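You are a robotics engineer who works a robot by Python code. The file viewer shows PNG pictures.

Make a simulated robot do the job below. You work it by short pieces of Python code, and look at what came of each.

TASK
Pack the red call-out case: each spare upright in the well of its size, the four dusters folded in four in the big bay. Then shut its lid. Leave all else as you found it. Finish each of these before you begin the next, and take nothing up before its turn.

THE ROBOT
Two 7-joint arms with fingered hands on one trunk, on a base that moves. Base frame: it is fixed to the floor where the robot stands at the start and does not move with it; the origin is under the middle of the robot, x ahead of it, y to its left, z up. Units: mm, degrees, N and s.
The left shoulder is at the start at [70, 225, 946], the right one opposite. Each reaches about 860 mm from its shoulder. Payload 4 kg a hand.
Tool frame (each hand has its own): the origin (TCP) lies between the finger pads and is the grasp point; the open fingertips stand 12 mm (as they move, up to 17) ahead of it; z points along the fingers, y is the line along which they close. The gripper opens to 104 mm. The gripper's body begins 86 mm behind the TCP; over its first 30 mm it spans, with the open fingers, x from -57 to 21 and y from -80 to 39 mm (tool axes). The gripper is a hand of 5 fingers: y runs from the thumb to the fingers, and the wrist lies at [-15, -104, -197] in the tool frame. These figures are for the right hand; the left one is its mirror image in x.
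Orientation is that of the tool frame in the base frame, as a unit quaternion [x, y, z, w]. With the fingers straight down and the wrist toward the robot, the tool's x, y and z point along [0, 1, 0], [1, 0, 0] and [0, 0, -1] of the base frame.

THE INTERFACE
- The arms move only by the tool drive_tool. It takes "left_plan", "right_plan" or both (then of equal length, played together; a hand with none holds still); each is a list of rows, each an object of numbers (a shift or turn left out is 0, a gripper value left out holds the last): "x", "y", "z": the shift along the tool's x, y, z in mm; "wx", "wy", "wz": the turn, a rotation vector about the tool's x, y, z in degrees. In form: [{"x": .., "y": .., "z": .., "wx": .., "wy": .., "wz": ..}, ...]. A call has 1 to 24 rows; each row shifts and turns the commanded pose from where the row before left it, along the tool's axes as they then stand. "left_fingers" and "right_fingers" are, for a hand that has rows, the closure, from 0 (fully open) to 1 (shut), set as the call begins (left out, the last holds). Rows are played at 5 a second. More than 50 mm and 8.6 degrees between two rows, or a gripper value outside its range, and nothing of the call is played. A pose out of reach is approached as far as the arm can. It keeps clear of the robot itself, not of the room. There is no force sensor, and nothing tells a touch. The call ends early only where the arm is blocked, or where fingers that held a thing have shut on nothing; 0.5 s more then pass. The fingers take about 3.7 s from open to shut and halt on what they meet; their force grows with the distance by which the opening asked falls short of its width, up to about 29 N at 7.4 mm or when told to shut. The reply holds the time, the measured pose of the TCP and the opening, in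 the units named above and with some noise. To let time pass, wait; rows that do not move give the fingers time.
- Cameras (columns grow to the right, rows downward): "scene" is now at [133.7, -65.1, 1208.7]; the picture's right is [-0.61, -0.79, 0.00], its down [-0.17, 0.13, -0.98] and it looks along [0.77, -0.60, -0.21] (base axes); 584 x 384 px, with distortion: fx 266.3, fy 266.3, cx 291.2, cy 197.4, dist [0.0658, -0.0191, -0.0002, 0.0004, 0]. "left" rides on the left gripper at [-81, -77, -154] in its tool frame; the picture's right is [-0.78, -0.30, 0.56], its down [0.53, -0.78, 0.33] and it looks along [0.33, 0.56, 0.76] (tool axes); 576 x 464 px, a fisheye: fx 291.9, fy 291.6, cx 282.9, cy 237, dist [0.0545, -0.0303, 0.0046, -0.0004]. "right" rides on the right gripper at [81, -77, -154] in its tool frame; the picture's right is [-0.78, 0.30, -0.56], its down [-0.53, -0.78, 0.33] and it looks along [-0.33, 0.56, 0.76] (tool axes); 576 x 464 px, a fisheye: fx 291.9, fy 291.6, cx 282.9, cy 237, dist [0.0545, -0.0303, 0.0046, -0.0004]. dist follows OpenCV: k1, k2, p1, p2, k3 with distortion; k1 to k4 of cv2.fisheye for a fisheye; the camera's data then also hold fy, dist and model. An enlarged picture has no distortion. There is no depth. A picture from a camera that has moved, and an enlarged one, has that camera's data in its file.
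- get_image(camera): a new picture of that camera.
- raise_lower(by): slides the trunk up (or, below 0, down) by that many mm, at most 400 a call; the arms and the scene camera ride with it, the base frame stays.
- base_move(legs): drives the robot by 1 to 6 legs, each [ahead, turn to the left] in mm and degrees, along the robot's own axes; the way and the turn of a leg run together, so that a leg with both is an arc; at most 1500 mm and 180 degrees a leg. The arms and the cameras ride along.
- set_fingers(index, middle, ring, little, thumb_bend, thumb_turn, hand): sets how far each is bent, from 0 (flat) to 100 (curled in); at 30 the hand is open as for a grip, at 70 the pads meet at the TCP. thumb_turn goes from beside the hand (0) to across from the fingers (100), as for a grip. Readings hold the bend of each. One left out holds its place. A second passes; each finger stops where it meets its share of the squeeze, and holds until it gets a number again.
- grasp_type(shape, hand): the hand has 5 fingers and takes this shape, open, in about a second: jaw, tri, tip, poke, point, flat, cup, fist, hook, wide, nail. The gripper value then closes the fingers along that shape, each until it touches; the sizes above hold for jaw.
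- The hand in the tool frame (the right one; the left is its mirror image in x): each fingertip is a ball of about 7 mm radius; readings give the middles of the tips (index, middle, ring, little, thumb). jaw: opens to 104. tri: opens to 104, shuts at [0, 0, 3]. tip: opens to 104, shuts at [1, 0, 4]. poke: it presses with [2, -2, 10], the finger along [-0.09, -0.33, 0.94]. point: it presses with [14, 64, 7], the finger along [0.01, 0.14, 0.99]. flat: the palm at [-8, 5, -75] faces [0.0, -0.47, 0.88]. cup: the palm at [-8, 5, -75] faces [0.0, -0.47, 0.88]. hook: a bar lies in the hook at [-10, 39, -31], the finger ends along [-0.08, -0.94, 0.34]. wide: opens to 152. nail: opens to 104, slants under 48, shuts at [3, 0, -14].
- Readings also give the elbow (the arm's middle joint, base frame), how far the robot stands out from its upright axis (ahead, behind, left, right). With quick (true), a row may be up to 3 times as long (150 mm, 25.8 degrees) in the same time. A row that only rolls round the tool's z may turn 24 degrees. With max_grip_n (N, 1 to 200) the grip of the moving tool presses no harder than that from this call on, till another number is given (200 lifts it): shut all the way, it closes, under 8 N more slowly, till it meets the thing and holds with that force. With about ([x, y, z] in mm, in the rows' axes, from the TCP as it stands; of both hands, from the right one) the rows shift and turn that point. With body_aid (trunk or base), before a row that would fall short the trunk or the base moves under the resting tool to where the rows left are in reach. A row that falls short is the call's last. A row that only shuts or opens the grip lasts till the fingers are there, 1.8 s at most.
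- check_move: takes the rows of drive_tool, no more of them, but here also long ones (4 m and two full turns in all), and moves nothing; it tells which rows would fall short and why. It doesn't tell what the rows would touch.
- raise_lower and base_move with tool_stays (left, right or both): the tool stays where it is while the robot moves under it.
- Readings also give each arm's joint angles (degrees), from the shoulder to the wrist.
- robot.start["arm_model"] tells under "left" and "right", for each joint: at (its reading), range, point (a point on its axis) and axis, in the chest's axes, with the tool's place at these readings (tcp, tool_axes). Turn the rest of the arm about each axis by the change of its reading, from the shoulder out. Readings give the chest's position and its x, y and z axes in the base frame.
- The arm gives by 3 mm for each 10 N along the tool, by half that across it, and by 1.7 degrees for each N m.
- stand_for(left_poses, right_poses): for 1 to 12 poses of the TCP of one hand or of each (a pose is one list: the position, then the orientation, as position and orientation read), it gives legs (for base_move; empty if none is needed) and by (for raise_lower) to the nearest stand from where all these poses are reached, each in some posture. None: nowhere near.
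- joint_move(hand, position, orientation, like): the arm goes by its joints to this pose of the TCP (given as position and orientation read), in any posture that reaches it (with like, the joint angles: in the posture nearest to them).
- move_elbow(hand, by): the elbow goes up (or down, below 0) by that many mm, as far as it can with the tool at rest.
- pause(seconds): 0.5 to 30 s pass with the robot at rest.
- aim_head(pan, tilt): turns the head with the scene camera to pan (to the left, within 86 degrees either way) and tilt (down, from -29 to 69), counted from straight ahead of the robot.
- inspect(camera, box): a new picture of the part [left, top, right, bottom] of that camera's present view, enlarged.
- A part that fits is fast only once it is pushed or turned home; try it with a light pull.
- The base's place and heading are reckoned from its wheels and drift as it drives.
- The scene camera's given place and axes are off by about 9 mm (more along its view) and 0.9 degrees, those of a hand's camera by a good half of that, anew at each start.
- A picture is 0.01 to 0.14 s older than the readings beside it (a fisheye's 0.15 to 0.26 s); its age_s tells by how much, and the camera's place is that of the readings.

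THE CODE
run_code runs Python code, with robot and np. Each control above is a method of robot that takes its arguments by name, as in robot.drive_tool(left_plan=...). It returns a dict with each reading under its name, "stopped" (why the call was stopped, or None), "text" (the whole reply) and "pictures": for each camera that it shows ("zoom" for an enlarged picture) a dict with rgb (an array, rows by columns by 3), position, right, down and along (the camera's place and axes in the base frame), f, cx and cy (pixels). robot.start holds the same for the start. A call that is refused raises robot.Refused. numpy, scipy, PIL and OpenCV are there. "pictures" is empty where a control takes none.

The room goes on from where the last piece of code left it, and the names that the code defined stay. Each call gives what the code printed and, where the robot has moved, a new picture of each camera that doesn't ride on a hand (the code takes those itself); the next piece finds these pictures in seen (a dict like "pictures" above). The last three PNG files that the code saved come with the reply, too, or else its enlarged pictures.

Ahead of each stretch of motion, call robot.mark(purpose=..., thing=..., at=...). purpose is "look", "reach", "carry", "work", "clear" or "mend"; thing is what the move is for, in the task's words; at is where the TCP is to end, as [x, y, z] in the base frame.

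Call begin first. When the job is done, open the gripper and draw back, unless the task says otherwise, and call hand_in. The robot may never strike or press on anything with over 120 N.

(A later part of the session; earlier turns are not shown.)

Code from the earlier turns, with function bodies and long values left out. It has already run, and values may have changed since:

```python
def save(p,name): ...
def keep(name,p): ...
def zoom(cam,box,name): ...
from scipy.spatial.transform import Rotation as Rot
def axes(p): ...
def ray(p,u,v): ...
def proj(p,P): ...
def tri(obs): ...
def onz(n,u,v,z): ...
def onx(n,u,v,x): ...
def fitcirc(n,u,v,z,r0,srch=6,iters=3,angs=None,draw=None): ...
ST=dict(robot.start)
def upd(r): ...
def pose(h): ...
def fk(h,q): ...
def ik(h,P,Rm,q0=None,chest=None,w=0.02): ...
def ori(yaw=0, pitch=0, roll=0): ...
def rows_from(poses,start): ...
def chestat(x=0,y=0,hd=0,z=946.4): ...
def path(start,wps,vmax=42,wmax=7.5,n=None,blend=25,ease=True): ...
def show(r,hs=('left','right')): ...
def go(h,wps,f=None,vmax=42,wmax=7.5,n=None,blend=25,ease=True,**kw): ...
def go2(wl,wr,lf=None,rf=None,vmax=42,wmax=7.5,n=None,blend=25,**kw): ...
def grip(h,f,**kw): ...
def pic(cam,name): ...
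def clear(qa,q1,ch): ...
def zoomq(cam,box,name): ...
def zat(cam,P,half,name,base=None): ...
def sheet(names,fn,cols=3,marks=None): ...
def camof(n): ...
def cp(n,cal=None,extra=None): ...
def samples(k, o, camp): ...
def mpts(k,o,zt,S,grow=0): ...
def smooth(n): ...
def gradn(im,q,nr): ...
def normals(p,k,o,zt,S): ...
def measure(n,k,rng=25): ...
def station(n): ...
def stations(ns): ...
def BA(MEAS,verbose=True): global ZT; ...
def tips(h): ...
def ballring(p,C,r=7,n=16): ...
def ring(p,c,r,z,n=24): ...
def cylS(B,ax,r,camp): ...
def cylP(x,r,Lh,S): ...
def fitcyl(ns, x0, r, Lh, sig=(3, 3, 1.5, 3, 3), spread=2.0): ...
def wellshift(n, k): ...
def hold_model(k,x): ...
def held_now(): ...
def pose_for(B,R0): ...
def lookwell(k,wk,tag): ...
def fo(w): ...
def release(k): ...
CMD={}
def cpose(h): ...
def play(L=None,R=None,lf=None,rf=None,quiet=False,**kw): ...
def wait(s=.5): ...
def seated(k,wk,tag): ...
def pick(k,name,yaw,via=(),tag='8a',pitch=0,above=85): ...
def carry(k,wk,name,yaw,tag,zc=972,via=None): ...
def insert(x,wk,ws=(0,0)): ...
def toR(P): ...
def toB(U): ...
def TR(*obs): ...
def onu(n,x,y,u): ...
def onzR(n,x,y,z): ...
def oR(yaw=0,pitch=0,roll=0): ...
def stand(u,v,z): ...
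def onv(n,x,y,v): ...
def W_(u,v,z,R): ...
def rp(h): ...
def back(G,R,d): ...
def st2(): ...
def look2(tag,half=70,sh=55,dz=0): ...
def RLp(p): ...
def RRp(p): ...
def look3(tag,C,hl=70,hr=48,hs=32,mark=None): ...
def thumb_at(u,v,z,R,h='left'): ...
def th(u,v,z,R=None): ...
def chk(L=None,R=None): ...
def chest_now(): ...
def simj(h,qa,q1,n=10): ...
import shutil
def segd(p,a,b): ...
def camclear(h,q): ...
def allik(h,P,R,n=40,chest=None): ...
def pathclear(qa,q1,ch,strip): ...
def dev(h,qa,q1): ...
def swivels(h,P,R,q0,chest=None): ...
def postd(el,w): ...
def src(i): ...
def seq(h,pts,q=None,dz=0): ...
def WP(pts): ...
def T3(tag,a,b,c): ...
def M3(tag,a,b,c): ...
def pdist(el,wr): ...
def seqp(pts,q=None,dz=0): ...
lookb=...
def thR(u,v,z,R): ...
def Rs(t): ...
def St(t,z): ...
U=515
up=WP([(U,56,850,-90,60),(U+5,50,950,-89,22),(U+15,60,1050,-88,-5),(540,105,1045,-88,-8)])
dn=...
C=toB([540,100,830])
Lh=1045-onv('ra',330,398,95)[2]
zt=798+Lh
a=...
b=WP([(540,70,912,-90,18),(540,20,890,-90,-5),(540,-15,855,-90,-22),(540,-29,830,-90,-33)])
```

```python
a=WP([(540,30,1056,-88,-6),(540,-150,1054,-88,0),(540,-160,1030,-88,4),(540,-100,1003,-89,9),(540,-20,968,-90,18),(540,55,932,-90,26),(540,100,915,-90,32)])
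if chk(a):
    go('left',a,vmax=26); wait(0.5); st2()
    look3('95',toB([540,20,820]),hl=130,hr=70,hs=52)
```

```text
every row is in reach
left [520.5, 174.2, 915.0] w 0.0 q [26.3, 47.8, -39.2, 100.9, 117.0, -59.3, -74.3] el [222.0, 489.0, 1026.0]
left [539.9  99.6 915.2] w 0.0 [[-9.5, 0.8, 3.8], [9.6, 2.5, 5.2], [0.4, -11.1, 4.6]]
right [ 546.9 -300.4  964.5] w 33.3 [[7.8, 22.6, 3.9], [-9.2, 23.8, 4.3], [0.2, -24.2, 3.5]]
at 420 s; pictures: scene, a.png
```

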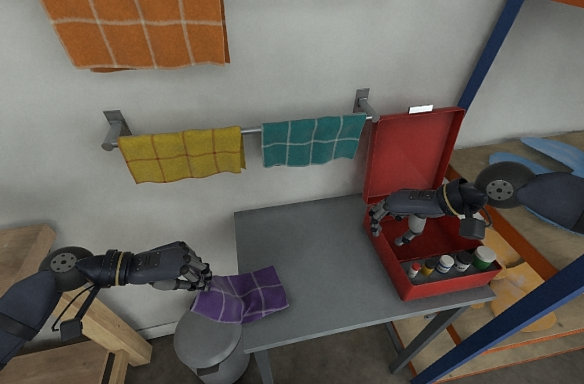

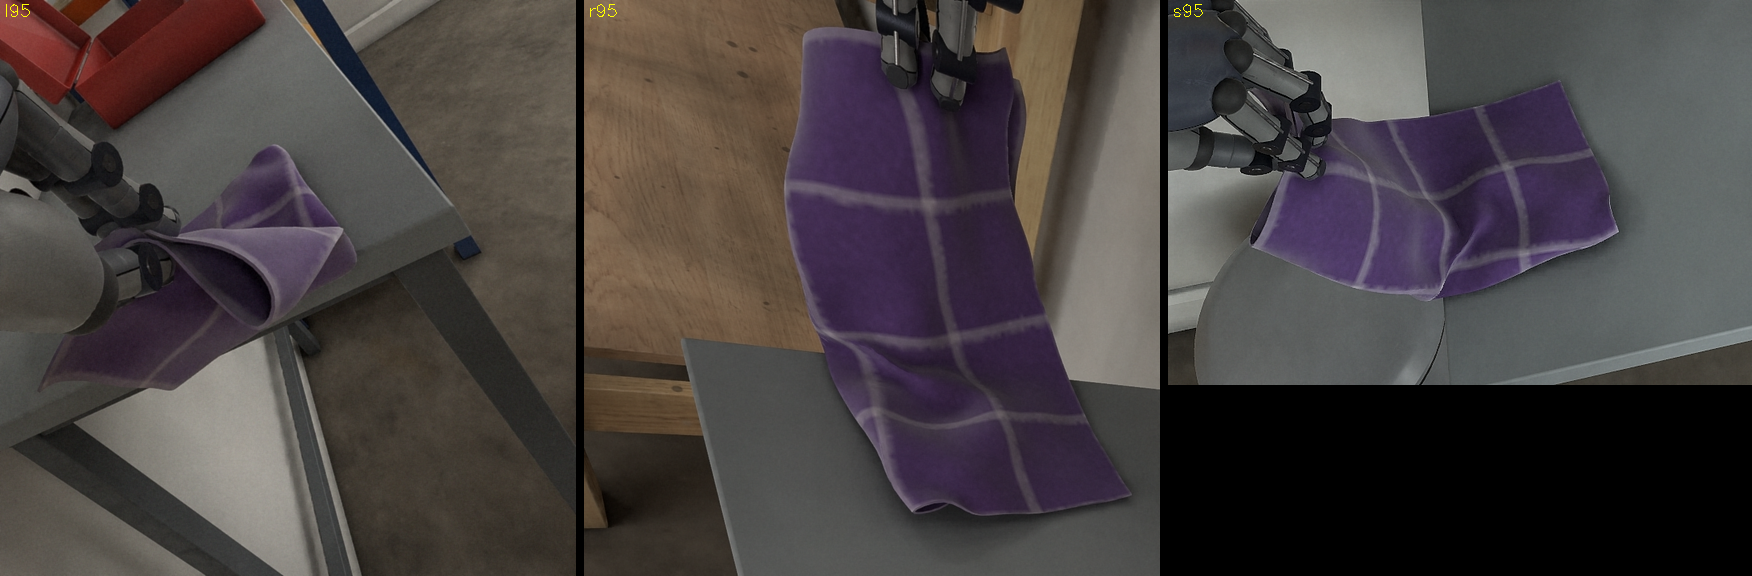

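```python
print('hem corner',M3('95',None,(546,494),(392,82)),'c1',M3('95',None,(329,511),(449,231)),'mid',M3('95',None,(451,510),(424,154)))
print('cross',M3('95',None,(417,414),(342,167)),M3('95',None,(368,338),(266,197)),M3('95',None,(346,206),(205,181)))
print('top',M3('95',None,(222,33),(86,240)))
C=toB([560,0,800])
zat('left',C,100,'la');zat('right',C,45,'ra');zat('scene',C,28,'sa');sheet(['la','ra','sa'],'a.png',3)
```

```text
hem corner ([619.0, -51.0, 802.0], [0.2, 0.2]) c1 ([502.0, -69.0, 810.0], [0.3, 0.3]) mid ([561.0, -63.0, 803.0], [0.4, 0.4])
cross ([557.0, -8.0, 814.0], [0.4, 0.4]) ([546.0, 41.0, 816.0], [0.3, 0.3]) ([538.0, 71.0, 867.0], [0.7, 0.7])
top ([502.0, 130.0, 895.0], [0.4, 0.4])
at 420 s; pictures: a.png
```

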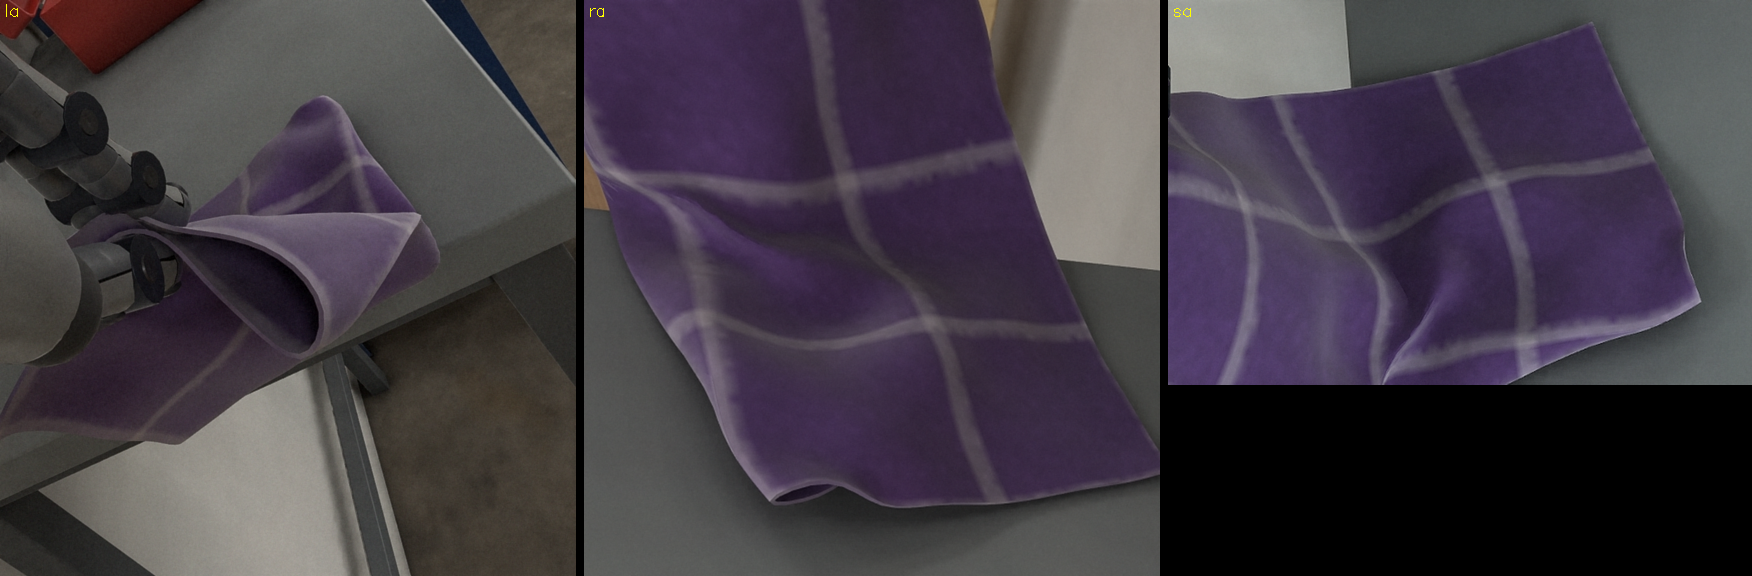

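```python
robot.mark(purpose='work',thing='purple duster',at=toB([557,-30,830]).tolist())
go('left',WP([(541,122,912,-90,34)]),vmax=12); wait()
look3('96',toB([540,20,820]),hl=130,hr=70,hs=52); shutil.copy('a.png','b.png')
b=WP([(544,75,914,-88,18),(550,25,893,-85,-5),(554,-6,862,-83,-20),(556,-20,840,-82,-28)])
if chk(b):
    go('left',b,vmax=18,wmax=6); wait(); st2()
    look3('97',toB([550,10,810]),hl=140,hr=50,hs=42)
```

```text
left [518.9, 196.4, 911.7] w 0.0 q [24.6, 49.0, -36.7, 98.2, 120.6, -62.5, -78.4] el [213.1, 493.0, 1028.0]
every row is in reach
left [553.4, 56.9, 840.4] w 0.0 q [57.4, 12.0, -76.4, 87.0, 59.7, -84.8, -12.0] el [408.0, 327.0, 1055.0]
left [555.9 -20.7 840.7] w 0.0 [[-9.5, 0.8, 3.8], [9.6, 2.5, 5.2], [0.4, -11.1, 4.6]]
right [ 546.9 -300.5  964.5] w 33.3 [[7.8, 22.6, 3.9], [-9.2, 23.8, 4.3], [0.2, -24.2, 3.5]]
at 426 s; pictures: scene, b.png, a.png
```

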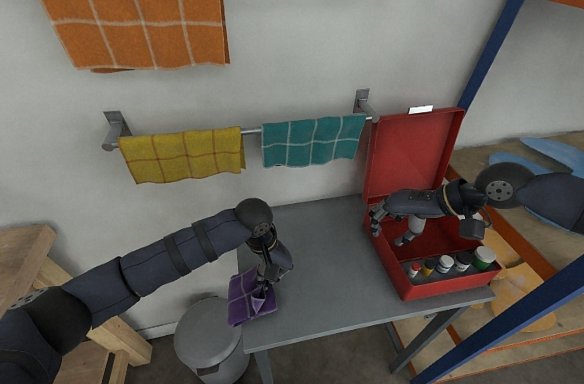

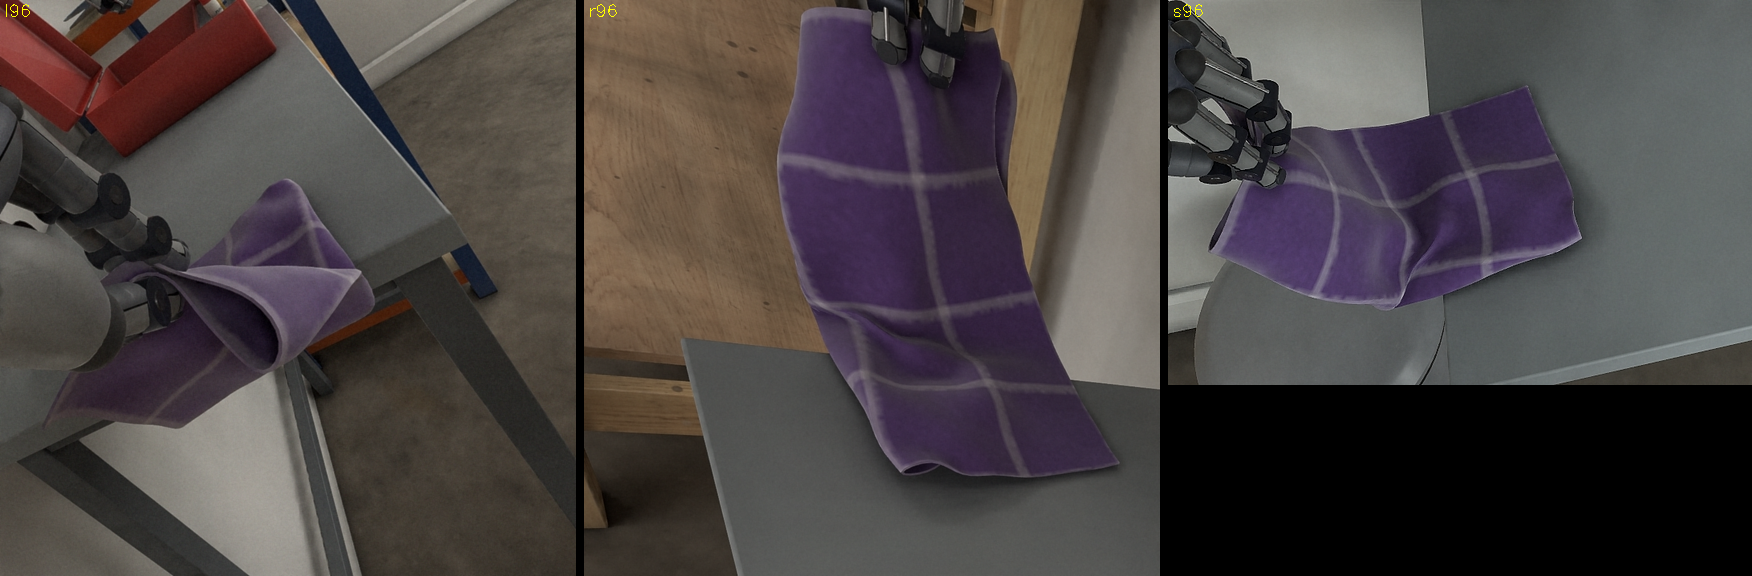

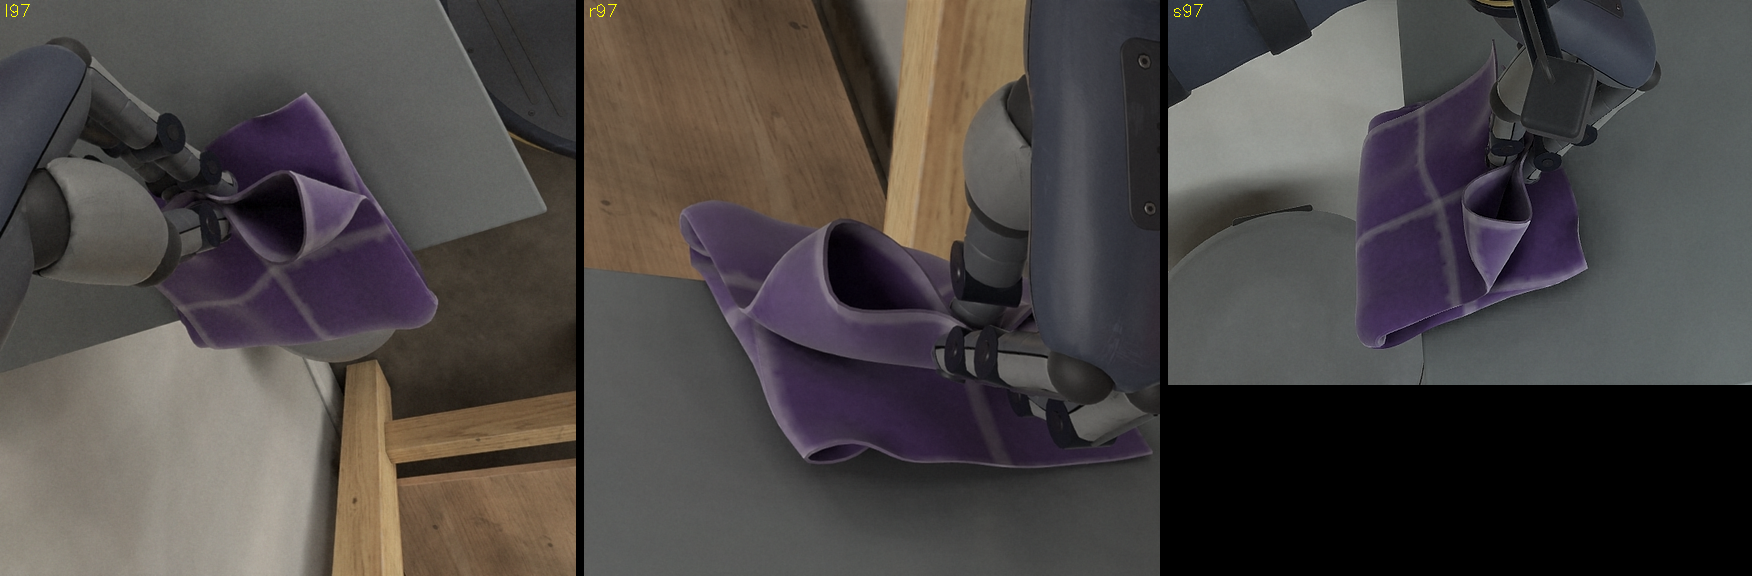

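```python
print('tail c1',M3('97',(306,94),(222,461),(418,268)),'hem',onzR('r97',567,452,802).round(),'mid',onzR('r97',420,465,803).round())
print('cross top',M3('97',(275,268),None,(267,205)),'apex mid',M3('97',(326,340),None,(190,243)),'apex near',M3('97',(437,305),(96,215),(200,343)))
print('kink',M3('97',(366,197),(163,308),(321,289)))
```

```text
tail c1 ([501.0, -42.0, 809.0], [0.9, 0.3, 0.7]) hem [619. -28. 802.] mid [562. -38. 803.]
cross top ([551.0, 29.0, 805.0], [0.9, 0.9]) apex mid ([544.0, 71.0, 797.0], [0.4, 0.4]) apex near ([490.0, 68.0, 799.0], [0.7, 0.4, 1.0])
kink ([495.0, 6.0, 821.0], [1.2, 0.6, 0.8])
at 426 s; pictures: none, as the robot has not moved
```

```python
X=WP([(557,-25,835,-82,-31),(558,-30,831,-82,-35),(558,-31,830,-82,-36),(558,-33,830,-82,-36),(557,-36,830,-82,-35),(555,-41,829,-82,-33),(552,-48,828,-82,-30),(548,-57,827,-82,-26),(544,-67,827,-82,-21),(541,-77,830,-82,-17),(540,-84,845,-82,-13)])
if chk(X):
    play(L=X[:2])
    robot.mark(purpose='clear',thing='purple duster',at=toB([540,-84,845]).tolist())
    play(L=X[2:],lf=fo(30)); wait(0.8); st2()
    look3('98',toB([555,10,805]),hl=130,hr=50,hs=42)
```

```text
every row is in reach
left [557.1, 48.2, 830.6] w 0.0 q [58.9, 6.0, -79.2, 79.3, 58.8, -88.4, -11.8] el [419.0, 293.0, 1060.0]
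left [546.2, -8.3, 846.2] w 30.4 q [53.2, 11.6, -73.7, 91.5, 58.0, -73.3, -9.9] el [395.0, 323.0, 1035.0]
left [540.  -84.  845.5] w 30.4 [[-7.8, 22.0, 3.7], [9.1, 22.7, 4.6], [0.0, -22.7, 3.2]]
right [ 546.9 -300.6  964.5] w 33.3 [[7.8, 22.6, 3.9], [-9.2, 23.8, 4.3], [0.2, -24.2, 3.5]]
at 430 s; pictures: scene, a.png
```

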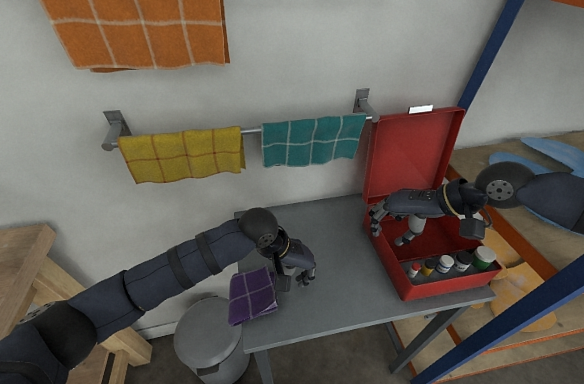

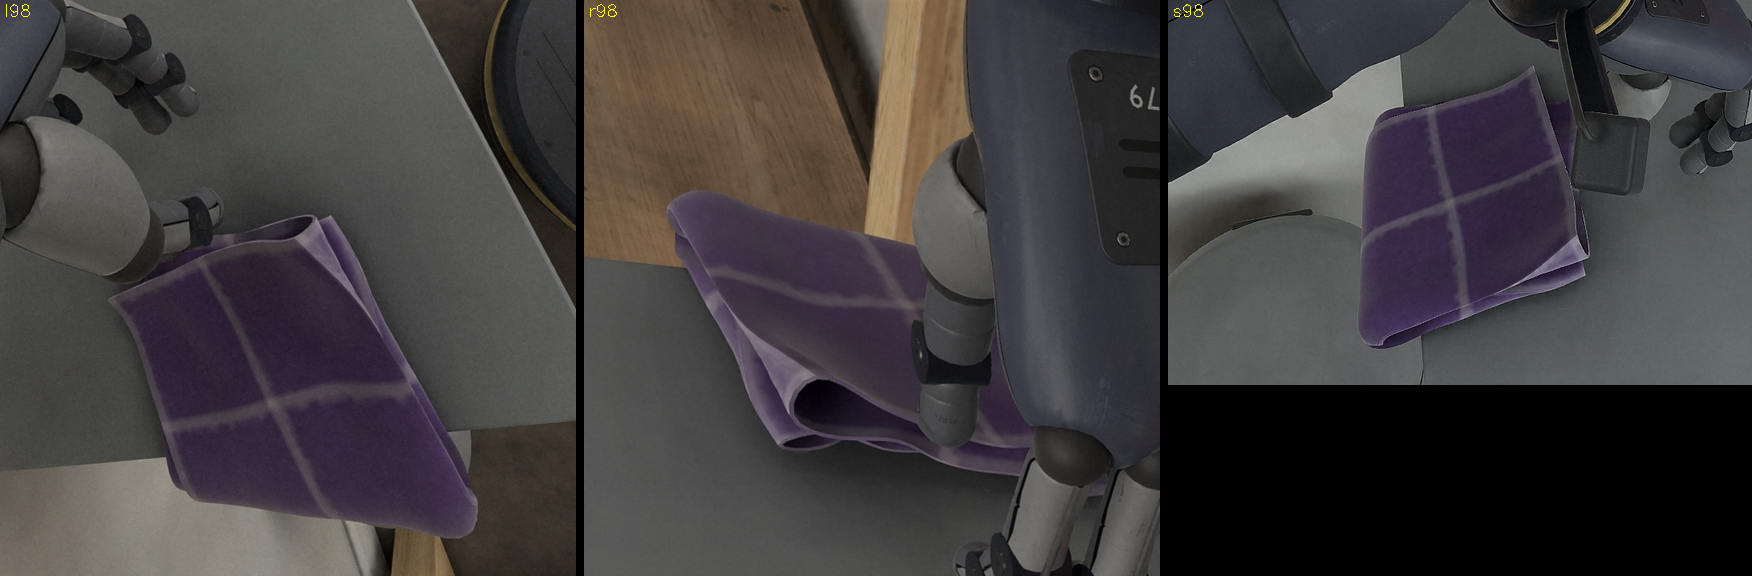

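```python
print('apex',M3('98',(331,514),(281,232),(194,243)),M3('98',(470,520),(84,212),(200,342)),M3('98',(192,497),None,(204,130)))
print('top corner',M3('98',(110,299),None,(366,66)),'c1 top',M3('98',(317,216),(207,412),(418,257)),'c1 bot',M3('98',(331,217),(196,446),(416,275)))
for dz in (0,-60,-120):
  for p in (-60,-68,-75):
    c,cR=chest_now()
    q,e,el,wr=ik('right',toB([548,62,805]),oR(90,p),[55,0,-60,50,50,-100,-30],chest=(c+[0,0,dz],cR))
    print(dz,p,q.round(),round(e,1),toR(el).round(),toR(wr).round())
```

```text
apex ([548.0, 69.0, 794.0], [1.3, 3.2, 2.2]) ([494.0, 69.0, 795.0], [1.9, 2.2, 0.6]) ([612.0, 61.0, 793.0], [1.1, 1.1])
top corner ([625.0, -33.0, 804.0], [0.8, 0.8]) c1 top ([501.0, -44.0, 826.0], [1.2, 0.6, 0.8]) c1 bot ([499.0, -41.0, 809.0], [0.7, 0.2, 0.5])
0 -60 [  56.  -23.  -83.   40.   44. -100.  -25.] 0.1 [ 418.  -86. 1063.] [563. 180. 994.]
0 -68 [  58.  -23.  -90.   41.   49. -101.  -23.] 16.5 [ 422.  -85. 1069.] [552. 185. 988.]
0 -75 [  57.  -23.  -90.   42.   45. -104.  -22.] 31.2 [ 418.  -85. 1063.] [542. 188. 982.]
-60 -60 [  58.  -20.  -75.   51.   41. -111.  -24.] 0.0 [ 430. -100. 1009.] [563. 181. 994.]
-60 -68 [  64.  -23.  -90.   45.   55. -108.  -21.] 8.0 [ 438.  -85. 1038.] [558. 195. 981.]
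-60 -75 [  63.  -23.  -90.   46.   52. -111.  -21.] 22.6 [ 435.  -85. 1032.] [549. 198. 974.]
-120 -60 [  66.  -18.  -78.   57.   54. -115.  -19.] 0.0 [ 454. -110.  987.] [563. 181. 994.]
-120 -68 [  71.  -23.  -90.   49.   62. -114.  -19.] 2.1 [ 452.  -86. 1012.] [562. 203. 977.]
-120 -75 [  72.  -23.  -93.   50.   63. -115.  -18.] 16.6 [ 453.  -86. 1014.] [554. 205. 969.]
at 430 s; pictures: none, as the robot has not moved
```

```python
c,cR=chest_now(); cb=toR(c)
for z in (100,150,200,250):
    P=np.array([onzR('l94',*p,z) for p in [(339,135),(350,80),(400,35),(470,12),(360,185),(410,215),(480,230),(570,220)]])
    print(z,np.linalg.norm(P[:,:2]-cb[:2],axis=1).round(),np.degrees(np.arctan2(P[:,1]-cb[1],P[:,0]-cb[0])).round())
print(ST['stands out'],ST['robot x, y, heading'],cb)
def chest_at(turn=0,dz=0,ahead=0):
    c,cR=chest_now(); Rz=Rot.from_euler('z',turn,degrees=True).as_matrix()
    return (c+[0,0,dz]+cR[:,0]*ahead,Rz@cR)
def seqc(h,pts,q,ch):
    for p in pts:
        P,R=p if len(p)==2 else W_(p[0],p[1],p[2],oR(*p[3:]))
        q,e,el,wr=ik(h,P,R,q,chest=ch)
        print(toR(P).round(),'q',q.round(),'e',round(e,1),'el',toR(el).round(),'wr',toR(wr).round(),'post',pdist(el,wr) if h=='right' else '')
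    return q
for turn,dz in [(12,-30),(16,-30)]:
    print(turn,dz)
    seqc('right',[(548,95,810,90,-68),(548,55,805,90,-70),(560,40,960,45,-35),(606,-290,965,-90,-26),(607,-385,892,-90,-28),(610,-470,840,-90,-25)],[55,0,-70,50,50,-100,-30],chest_at(turn,dz))
```

```text
100 [271. 308. 338. 357. 262. 248. 256. 285.] [ -33.  -69. -102. -129.    4.   35.   67.  100.]
150 [269. 293. 312. 325. 266. 254. 257. 277.] [ -30.  -66. -100. -128.    5.   35.   65.   97.]
200 [267. 280. 288. 294. 271. 260. 259. 270.] [ -27.  -62.  -97. -126.    6.   34.   62.   93.]
250 [266. 268. 264. 263. 276. 266. 262. 265.] [ -23.  -58.  -93. -124.    7.   33.   60.   89.]
[510.0, 270.0, 340.0, 620.0] [104.4, 5.3, 8.2] [ 101.39   -7.89 1226.2 ]
12 -30
[548.  95. 810.] q [  58.  -17.  -78.   44.   44. -111.  -19.] e 0.0 el [ 452.  -46. 1036.] wr [563. 239. 981.] post 423
[548.  55. 805.] q [  56.   -9.  -79.   54.   44. -115.  -17.] e 0.0 el [ 465.  -86. 1019.] wr [563. 205. 971.] post 422
[560.  40. 960.] q [  61.   15.  -55.   96.   61. -115.   32.] e 0.0 el [ 513. -222. 1051.] wr [ 590.   49. 1181.] post 372
[ 606. -290.  965.] q [  38.   67.  -29.  114.   70. -115.  134.] e 0.0 el [ 375. -488. 1101.] wr [ 591. -283. 1188.] post 111
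[ 607. -385.  892.] q [ 24.  84. -34. 105.  74. -87. 122.] e 0.0 el [ 318. -526. 1159.] wr [ 592. -385. 1115.] post 95
[ 610. -470.  840.] q [ 19.  86. -38.  93.  73. -75. 111.] e 0.0 el [ 311. -529. 1166.] wr [ 595. -459. 1063.] post 85
16 -30
[548.  95. 810.] q [  57.  -10.  -76.   51.   45. -114.  -16.] e 0.0 el [ 471.  -54. 1026.] wr [563. 239. 981.] post 423
[548.  55. 805.] q [  57.   -3.  -81.   60.   50. -115.  -12.] e 0.0 el [ 488.  -92. 1021.] wr [563. 205. 971.] post 420
[560.  40. 960.] q [  60.   21.  -54.  100.   63. -115.   35.] e 0.0 el [ 526. -225. 1050.] wr [ 590.   49. 1181.] post 370
[ 606. -290.  965.] q [  22.   71.  -13.  117.   70. -115.  134.] e 0.0 el [ 374. -487. 1101.] wr [ 591. -282. 1188.] post 112
[ 607. -385.  892.] q [ -11.   65.   17.  107.   59. -105.  113.] e 0.0 el [ 307. -497. 1061.] wr [ 592. -385. 1115.] post 123
[ 610. -470.  840.] q [-19.  64.  21.  95.  54. -94. 100.] e 0.0 el [ 287. -500. 1059.] wr [ 595. -459. 1063.] post 110
at 430 s; pictures: none, as the robot has not moved
```

```python
seqc('right',[(560,-100,930,70,-20),(550,60,890,88,-50),(548,95,815,90,-64),(548,50,805,90,-64)],ST['right_joint angles'],chest_at(12,0))
wl=WP([(545,-70,900,-78,-8),(590,40,1090,-50,8),(635,120,1270,-24,14)])
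robot.mark(purpose='clear',thing='purple duster',at=toB([600,230,1270]).tolist())
if chk(wl):
    go('left',wl,f=fo(48),vmax=44,wmax=8)
    robot.mark(purpose='reach',thing='purple duster',at=toB([548,52,805]).tolist())
    r=upd(robot.base_move(legs=[[0,12]])); CMD.clear(); show(r); print(r['robot x, y, heading'],toR(np.array(r['chest position'])))
    wait(); st2()
    C=toB([548,20,800]); look3('99',C,hl=60,hr=60,hs=42)
```

```text
[ 560. -100.  930.] q [  88.   55. -101.  118.   80.  -62.    7.] e 0.0 el [ 471. -424. 1214.] wr [ 564. -134. 1151.] post 194
[550.  60. 890.] q [  84.    5. -106.   80.   87.  -86.    0.] e 0.0 el [ 539. -152. 1189.] wr [ 568.  143. 1097.] post 403
[548.  95. 815.] q [  73.  -16. -114.   46.   85.  -92.  -11.] e 0.0 el [ 482.  -44. 1125.] wr [563. 226. 995.] post 423
[548.  50. 805.] q [  74.   -8. -115.   59.   84.  -90.   -7.] e 0.0 el [ 507.  -89. 1128.] wr [563. 181. 985.] post 420
every row is in reach
left [611.7, 209.0, 1269.7] w 47.3 q [83.5, 36.1, -38.8, 111.2, 65.1, -97.9, 35.3] el [385.0, 460.0, 1210.0]
left [558.6, 311.2, 1269.5] w 47.3 q [83.6, 36.1, -38.9, 111.2, 65.1, -97.9, 35.3] el [285.0, 509.0, 1210.0]
right [620.6, -114.7, 964.7] w 33.3 q [81.2, 84.9, -95.3, 117.6, 101.5, -38.1, -20.2] el [402.0, -471.0, 1216.0]
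[101.3, 6.8, 20.1] [ 101.75   -6.73 1225.6 ]
left [ 596.7  230.  1269.6] w 47.3 [[-8.1, 30.9, 3.9], [8.4, 30.9, 4.0], [-0.8, -32.0, 3.0]]
right [ 598.7 -200.5  964.4] w 33.3 [[7.8, 22.6, 3.9], [-9.2, 23.8, 4.3], [0.2, -24.2, 3.5]]
at 435 s; pictures: scene, a.png
```

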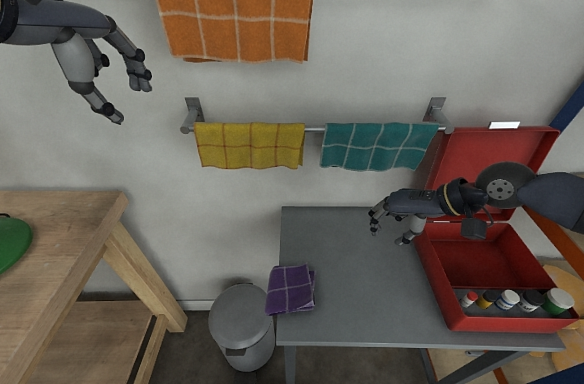

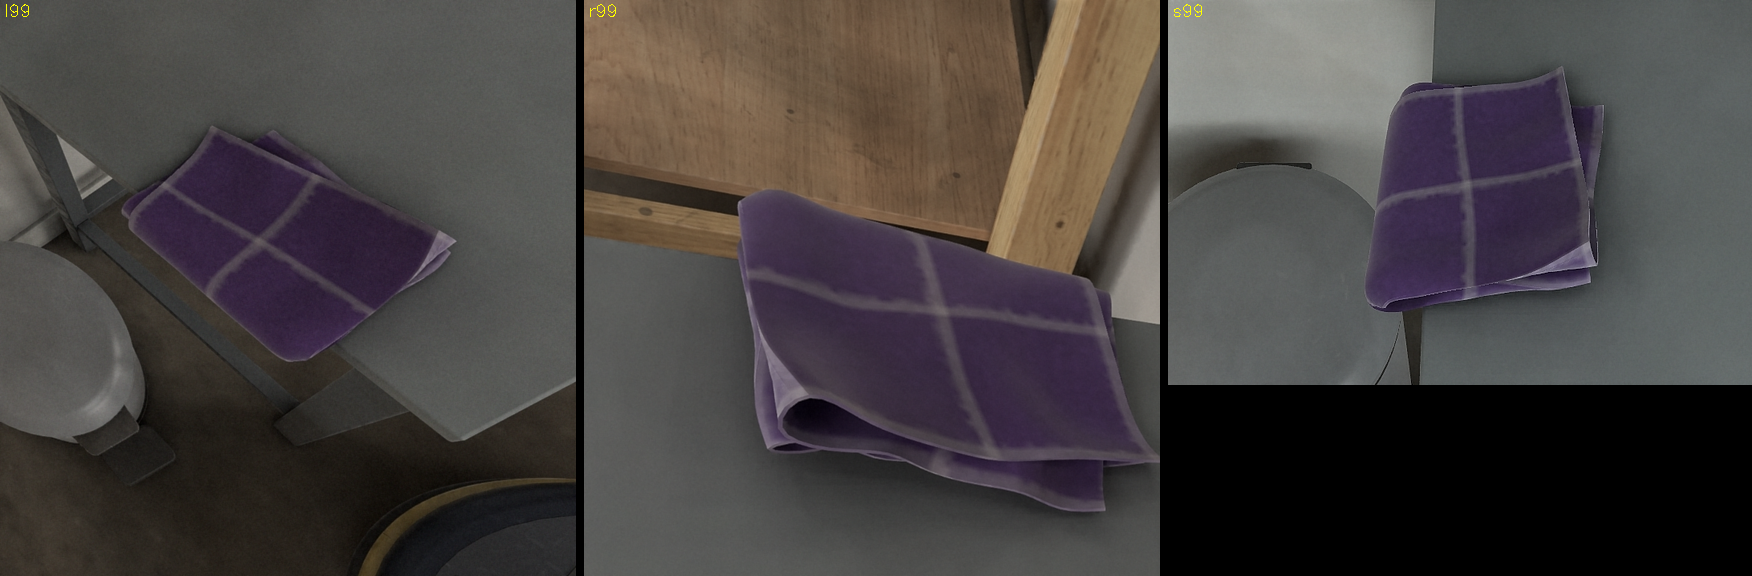

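```python
print('corner',onzR('l99',455,436,797).round(1),'edge l',onzR('l99',340,348,797).round(1),onzR('l99',20,108,797).round(1))
print('edge s',onzR('s99',266,5,797).round(1),onzR('s99',253,380,797).round(1))
print('apex',M3('99',(209,291),(337,236),(210,207)),M3('99',(295,360),(160,198),(200,300)),M3('99',(131,228),(505,280),(230,100)))
print('cross',M3('99',(259,242),(356,308),(299,184)),'corner',M3('99',(212,127),None,(394,67)),M3('99',(274,131),(520,510),(435,106)))
zat('scene',toB([590,-450,870]),85,'sa'); zat('scene',toB([760,100,1130]),85,'sb'); sheet(['sa','sb'],'a.png',2,
 {'sa':[proj(cp('sa'),[toB([u,v,877]) for u,v in [(461,-341),(702,-341),(461,-559),(702,-559),(580,-341),(580,-559)]])],
  'sb':[proj(cp('sb'),[toB([759.5,v,1129]) for v in range(-60,240,20)])]})
```

```text
corner [437.1  43.1 797. ] edge l [488.   43.6 797. ] [728.8  49.4 797. ]
edge s [672.2  43.9 797. ] [456.5  42.3 797. ]
apex ([546.0, 69.0, 795.0], [1.9, 2.7, 0.9]) ([493.0, 69.0, 799.0], [1.0, 1.1, 1.7]) ([608.0, 65.0, 791.0], [7.4, 4.2, 3.7])
cross ([550.0, 22.0, 811.0], [0.5, 0.1, 0.5]) corner ([624.0, -32.0, 807.0], [0.4, 0.4]) ([600.0, -54.0, 806.0], [0.5, 0.3, 0.2])
at 435 s; pictures: a.png
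```

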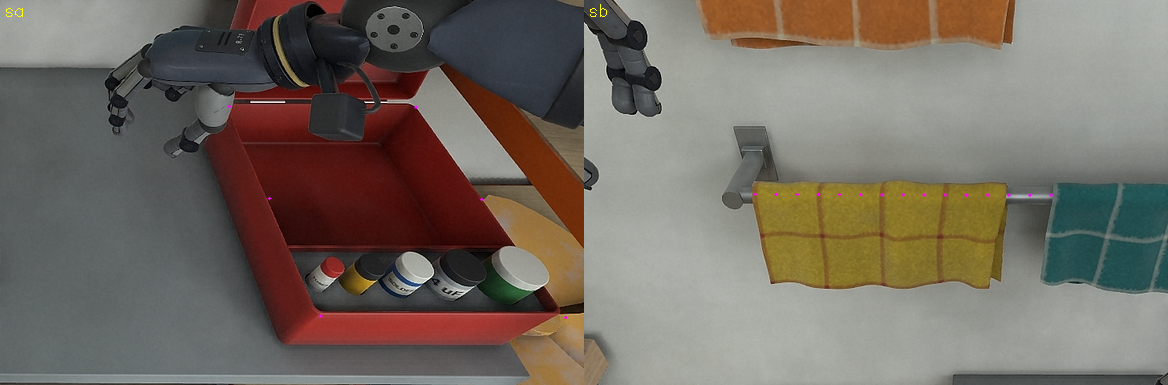

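```python
RS2=oR(90,-64,0)
def fing(u,v,z,y,R=None):
    R=R or RS2; return (toB([u,v,z])-R.apply([0,y,4]),R)
U=549
wr=WP([(575,-90,940,72,-18),(552,50,900,86,-48)])+[fing(U,108,815,37),fing(U,100,775,37),fing(U,85,769,37)]
print([toR(w[0]).round().tolist() for w in wr]); seq('right',wr)
if chk(None,wr+[fing(U,56,770,37),fing(U,52,804,4)]):
    go('right',wr,f=fo(60),vmax=32,wmax=8); wait(); st2(); print(toR(tips('right')).round(1))
    look3('100',toB([548,60,795]),hl=45,hr=75,hs=32)
```

```text
[[575.0, -90.0, 940.0], [552.0, 50.0, 900.0], [549.0, 95.0, 850.0], [549.0, 87.0, 810.0], [549.0, 72.0, 804.0]]
[575. -90. 940.] q [  89.   54. -101.  116.   83.  -61.    2.] e 0.0 el [ 475. -419. 1218.] wr [ 577. -131. 1160.]
[552.  50. 900.] q [  87.    8. -106.   84.   89.  -84.    2.] e 0.0 el [ 544. -170. 1201.] wr [ 572.  125. 1110.]
[549.  95. 850.] q [  78.  -14. -113.   52.   88.  -94.   -9.] e 0.0 el [ 496.  -51. 1151.] wr [ 564.  227. 1030.]
[549.  87. 810.] q [  73.  -15. -115.   48.   86.  -90.  -11.] e 0.0 el [ 487.  -49. 1127.] wr [564. 219. 990.]
[549.  72. 804.] q [  73.  -12. -116.   52.   86.  -89.   -9.] e 0.0 el [ 495.  -64. 1126.] wr [564. 204. 984.]
every row is in reach
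right [533.0, 148.3, 804.3] w 60.1 q [65.6, -9.8, -100.1, 51.8, 68.8, -97.5, -10.9] el [493.0, -10.0, 1091.0]
left [ 596.8  230.  1269.5] w 47.3 [[-8.1, 30.9, 3.9], [8.4, 30.9, 4.0], [-0.8, -32.0, 3.0]]
right [548.6  72.7 804.4] w 60.1 [[7.7, 36.7, 4.5], [-8.9, 37.8, 3.6], [-0.4, -38.8, 2.4]]
[[540.8  84.9 769.5]
 [557.4  86.1 768.9]
 [573.5 118.4 835.1]
 [584.7 124.9 838.8]
 [548.9  53.4 838.1]]
at 439 s; pictures: scene, a.png
```

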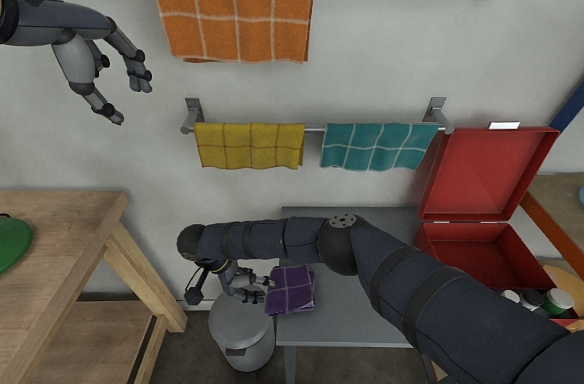

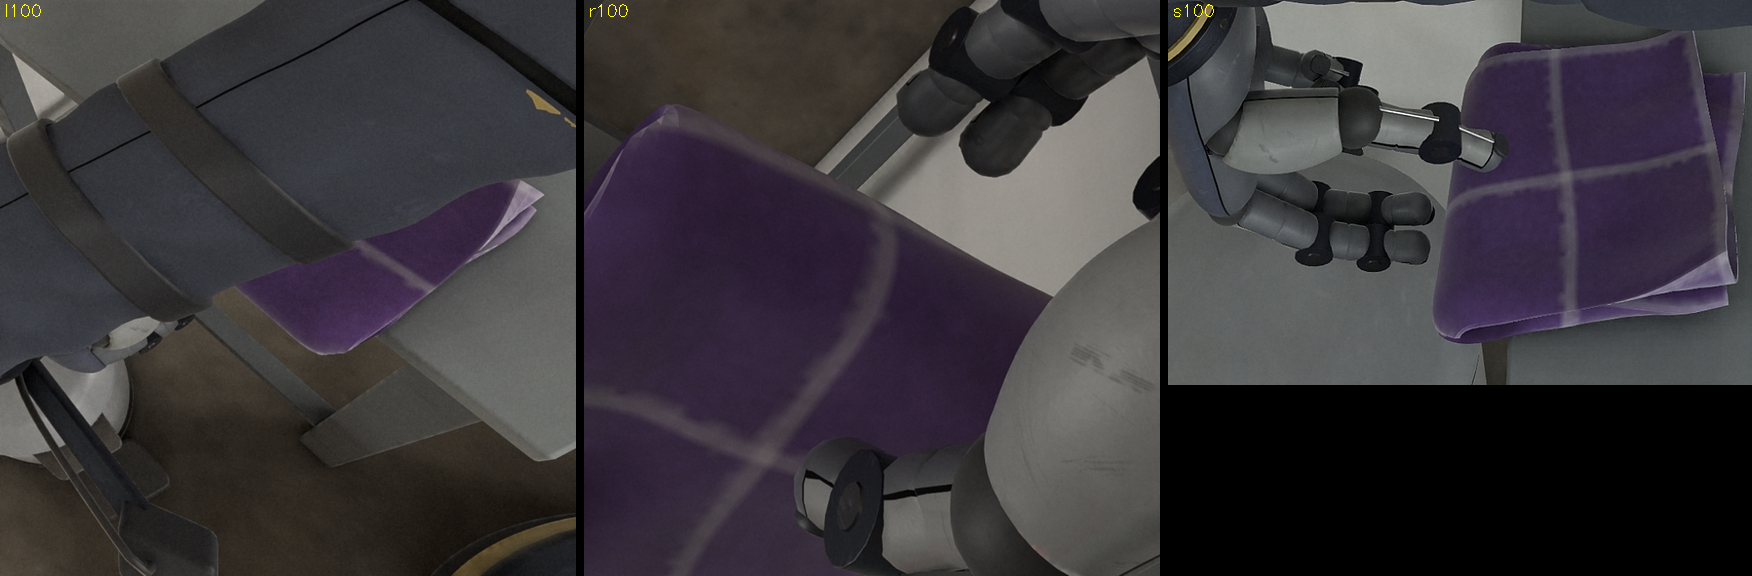

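```python
play(R=[fing(U,76,768,37),fing(U,64,768,37),fing(U,56.5,769,37),fing(U,55.5,770,37)])
X=[]
for i in range(1,14):
    t=min(i/11,1); y=37+(4-37)*t
    X.append(fing(U,55.5-3*max(t-.7,0)/.3,770+33*t,y))
play(R=X,rf=1,max_grip_n=8); wait(); st2(); print(toR(tips('right')).round(1))
look3('101',toB([548,50,805]),hl=45,hr=75,hs=32)
```

```text
right [538.8, 118.7, 805.5] w 60.1 q [64.3, -3.4, -96.9, 60.5, 65.0, -100.3, -9.6] el [508.0, -43.0, 1080.0]
right [536.5, 130.3, 808.8] w 0.0 q [64.5, -5.6, -96.6, 57.9, 65.1, -100.6, -10.2] el [503.0, -31.0, 1082.0]
left [ 596.8  230.  1269.5] w 47.3 [[-8.1, 30.9, 3.9], [8.4, 30.9, 4.0], [-0.8, -32.0, 3.0]]
right [549.4  54.3 808.8] w 0.0 [[10.3, 2.7, 3.8], [-8.1, 5.0, 5.3], [0.1, -13.8, 3.7]]
[[539.1  51.9 804.7]
 [557.5  51.7 802. ]
 [574.7 108.2 841.7]
 [585.1 113.2 845. ]
 [549.4  45.  819.7]]
at 443 s; pictures: scene, a.png
```

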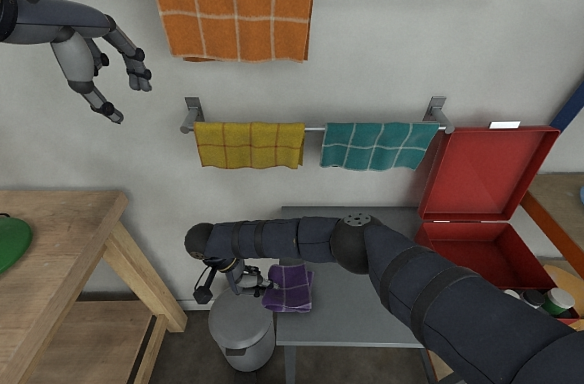

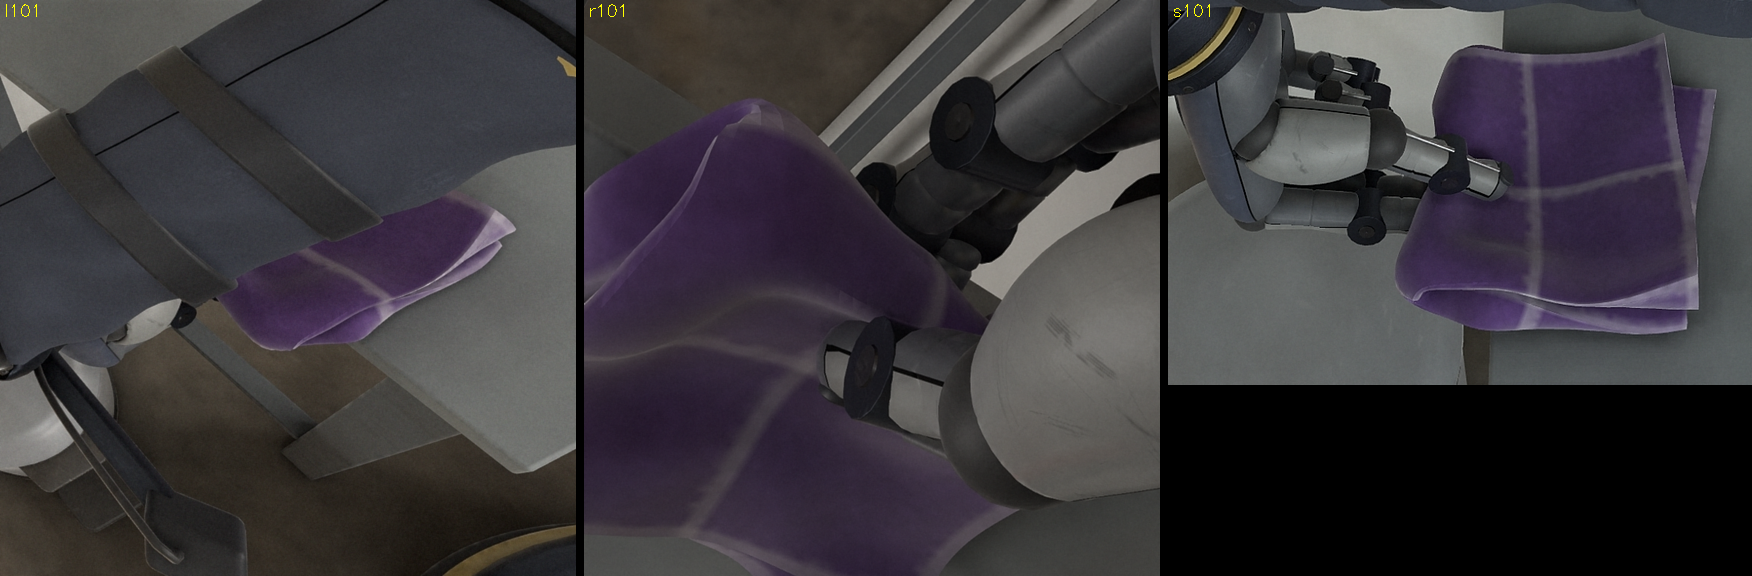

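```python
robot.mark(purpose='carry',thing='purple duster',at=toB([624,-455,830]).tolist())
a=[(550,48,850,90,-54),(556,8,935,80,-34),(585,-130,968,0,-27),(618,-268,962,-84,-26,3),(622,-292,945,-90,-26,4)]
b=[(623,-338,928,-90,-26,4),(624,-380,888,-90,-28,4),(624,-412,848,-90,-30,4),(624,-452,832,-90,-28,4)]
seqp(a+b)
if chk(None,WP(a+b)):
    go('right',WP(a),vmax=30,wmax=8.2); wait(0.5); st2(); print('elbow',toR(np.array(ST['right_elbow'])).round())
    look3('102',pose('right')[0]-[0,0,50],hl=45,hr=130,hs=45)
```

```text
[550.  48. 850.] q [ 67.   5. -90.  76.  67. -99.  -5.] e 0.0 el [ 518. -157. 1098.] wr [ 565.  146. 1050.] post 403
[556.   8. 935.] q [ 69.  26. -76. 101.  72. -95.   4.] e 0.0 el [ 525. -276. 1121.] wr [ 575.   29. 1157.] post 337
[ 585. -130.  968.] q [ 63.  54. -64. 116.  69. -97.  68.] e 0.0 el [ 456. -425. 1140.] wr [ 581. -145. 1191.] post 187
[ 618. -268.  962.] q [ 57.  72. -60. 115.  71. -99. 135.] e 0.0 el [ 383. -494. 1171.] wr [ 591. -263. 1184.] post 104
[ 622. -292.  945.] q [ 55.  75. -60. 113.  70. -95. 138.] e 0.0 el [ 369. -502. 1174.] wr [ 591. -284. 1166.] post 98
[ 623. -338.  928.] q [ 52.  80. -62. 110.  70. -88. 132.] e 0.0 el [ 346. -515. 1188.] wr [ 592. -330. 1149.] post 92
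[ 624. -380.  888.] q [ 47.  84. -64. 104.  72. -76. 125.] e 0.0 el [ 330. -522. 1194.] wr [ 593. -380. 1110.] post 93
[ 624. -412.  848.] q [ 43.  84. -67.  96.  74. -67. 119.] e 0.0 el [ 327. -523. 1191.] wr [ 593. -420. 1069.] post 91
[ 624. -452.  832.] q [ 42.  84. -68.  91.  74. -64. 114.] e 0.0 el [ 324. -523. 1191.] wr [ 593. -452. 1053.] post 88
every row is in reach
right [655.9, -203.9, 943.7] w 0.0 q [52.6, 75.2, -58.3, 113.3, 69.8, -94.4, 137.8] el [434.0, -447.0, 1173.0]
left [ 596.9  229.7 1269.6] w 47.3 [[-8.1, 30.9, 3.9], [8.4, 30.9, 4.0], [-0.8, -32.0, 3.0]]
right [ 621.  -293.2  943.5] w 0.0 [[9.8, 2.4, 4.0], [-7.5, 5.3, 5.5], [-4.3, -13.2, 3.7]]
elbow [ 368. -503. 1173.]
at 451 s; pictures: scene, a.png
```

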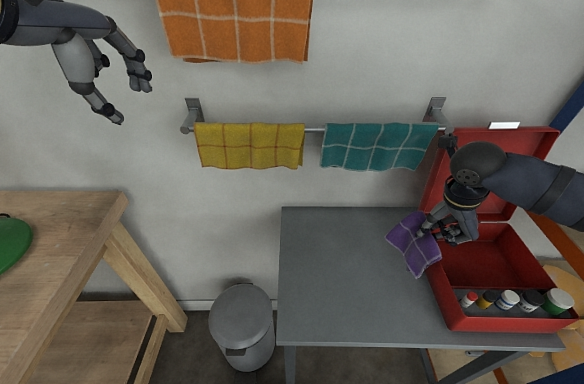

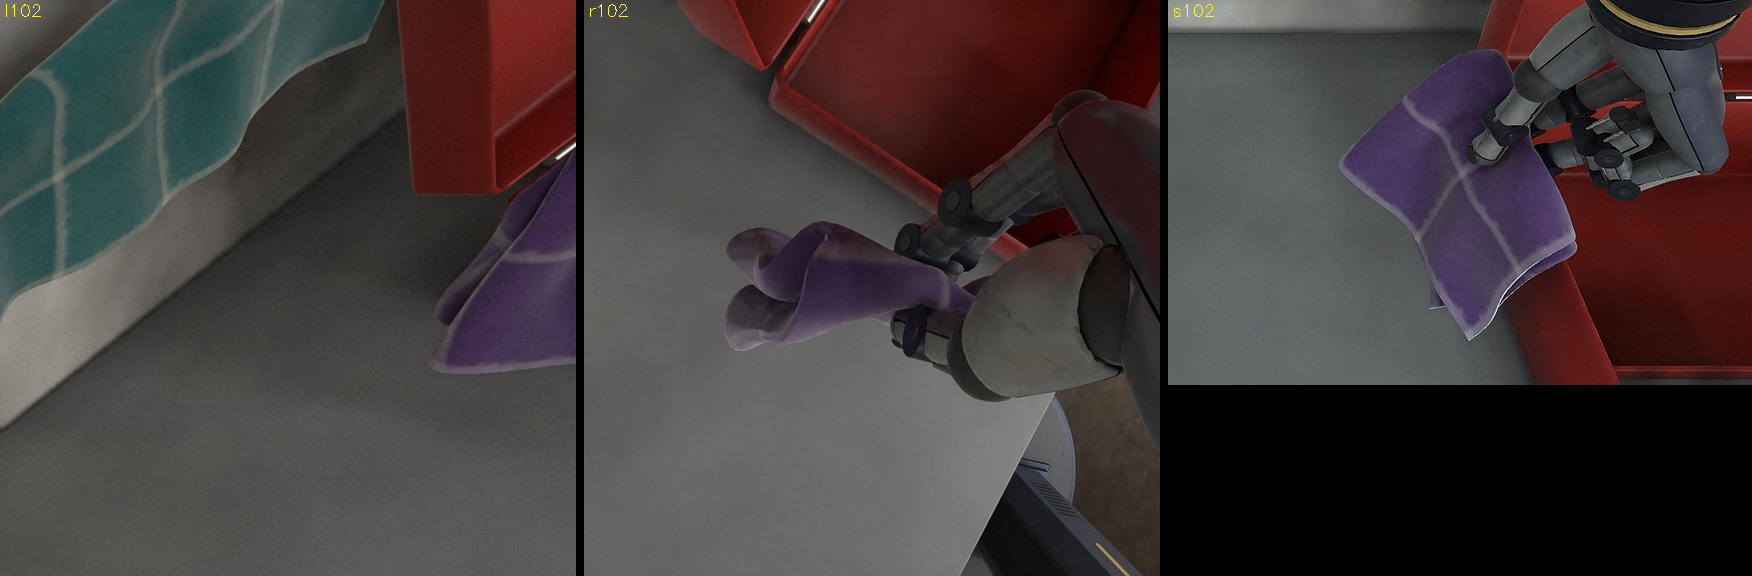

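```python
if chk(None,WP(b)):
    go('right',WP(b),vmax=17); wait(0.5); st2(); print('elbow',toR(np.array(ST['right_elbow'])).round())
    lookb('103',toB([612,-410,825]),hl=30)
```

```text
every row is in reach
right [680.3, -360.9, 832.2] w 0.0 q [37.7, 84.1, -63.9, 91.0, 73.3, -63.8, 114.2] el [393.0, -474.0, 1191.0]
left [ 596.8  229.7 1269.6] w 47.3 [[-8.1, 30.9, 3.9], [8.4, 30.9, 4.0], [-0.8, -32.0, 3.0]]
right [ 623.8 -451.8  832.4] w 0.0 [[9.8, 2.4, 4.0], [-7.5, 5.3, 5.5], [-4.3, -13.2, 3.7]]
elbow [ 323. -524. 1191.]
at 455 s; pictures: scene, a.png
```

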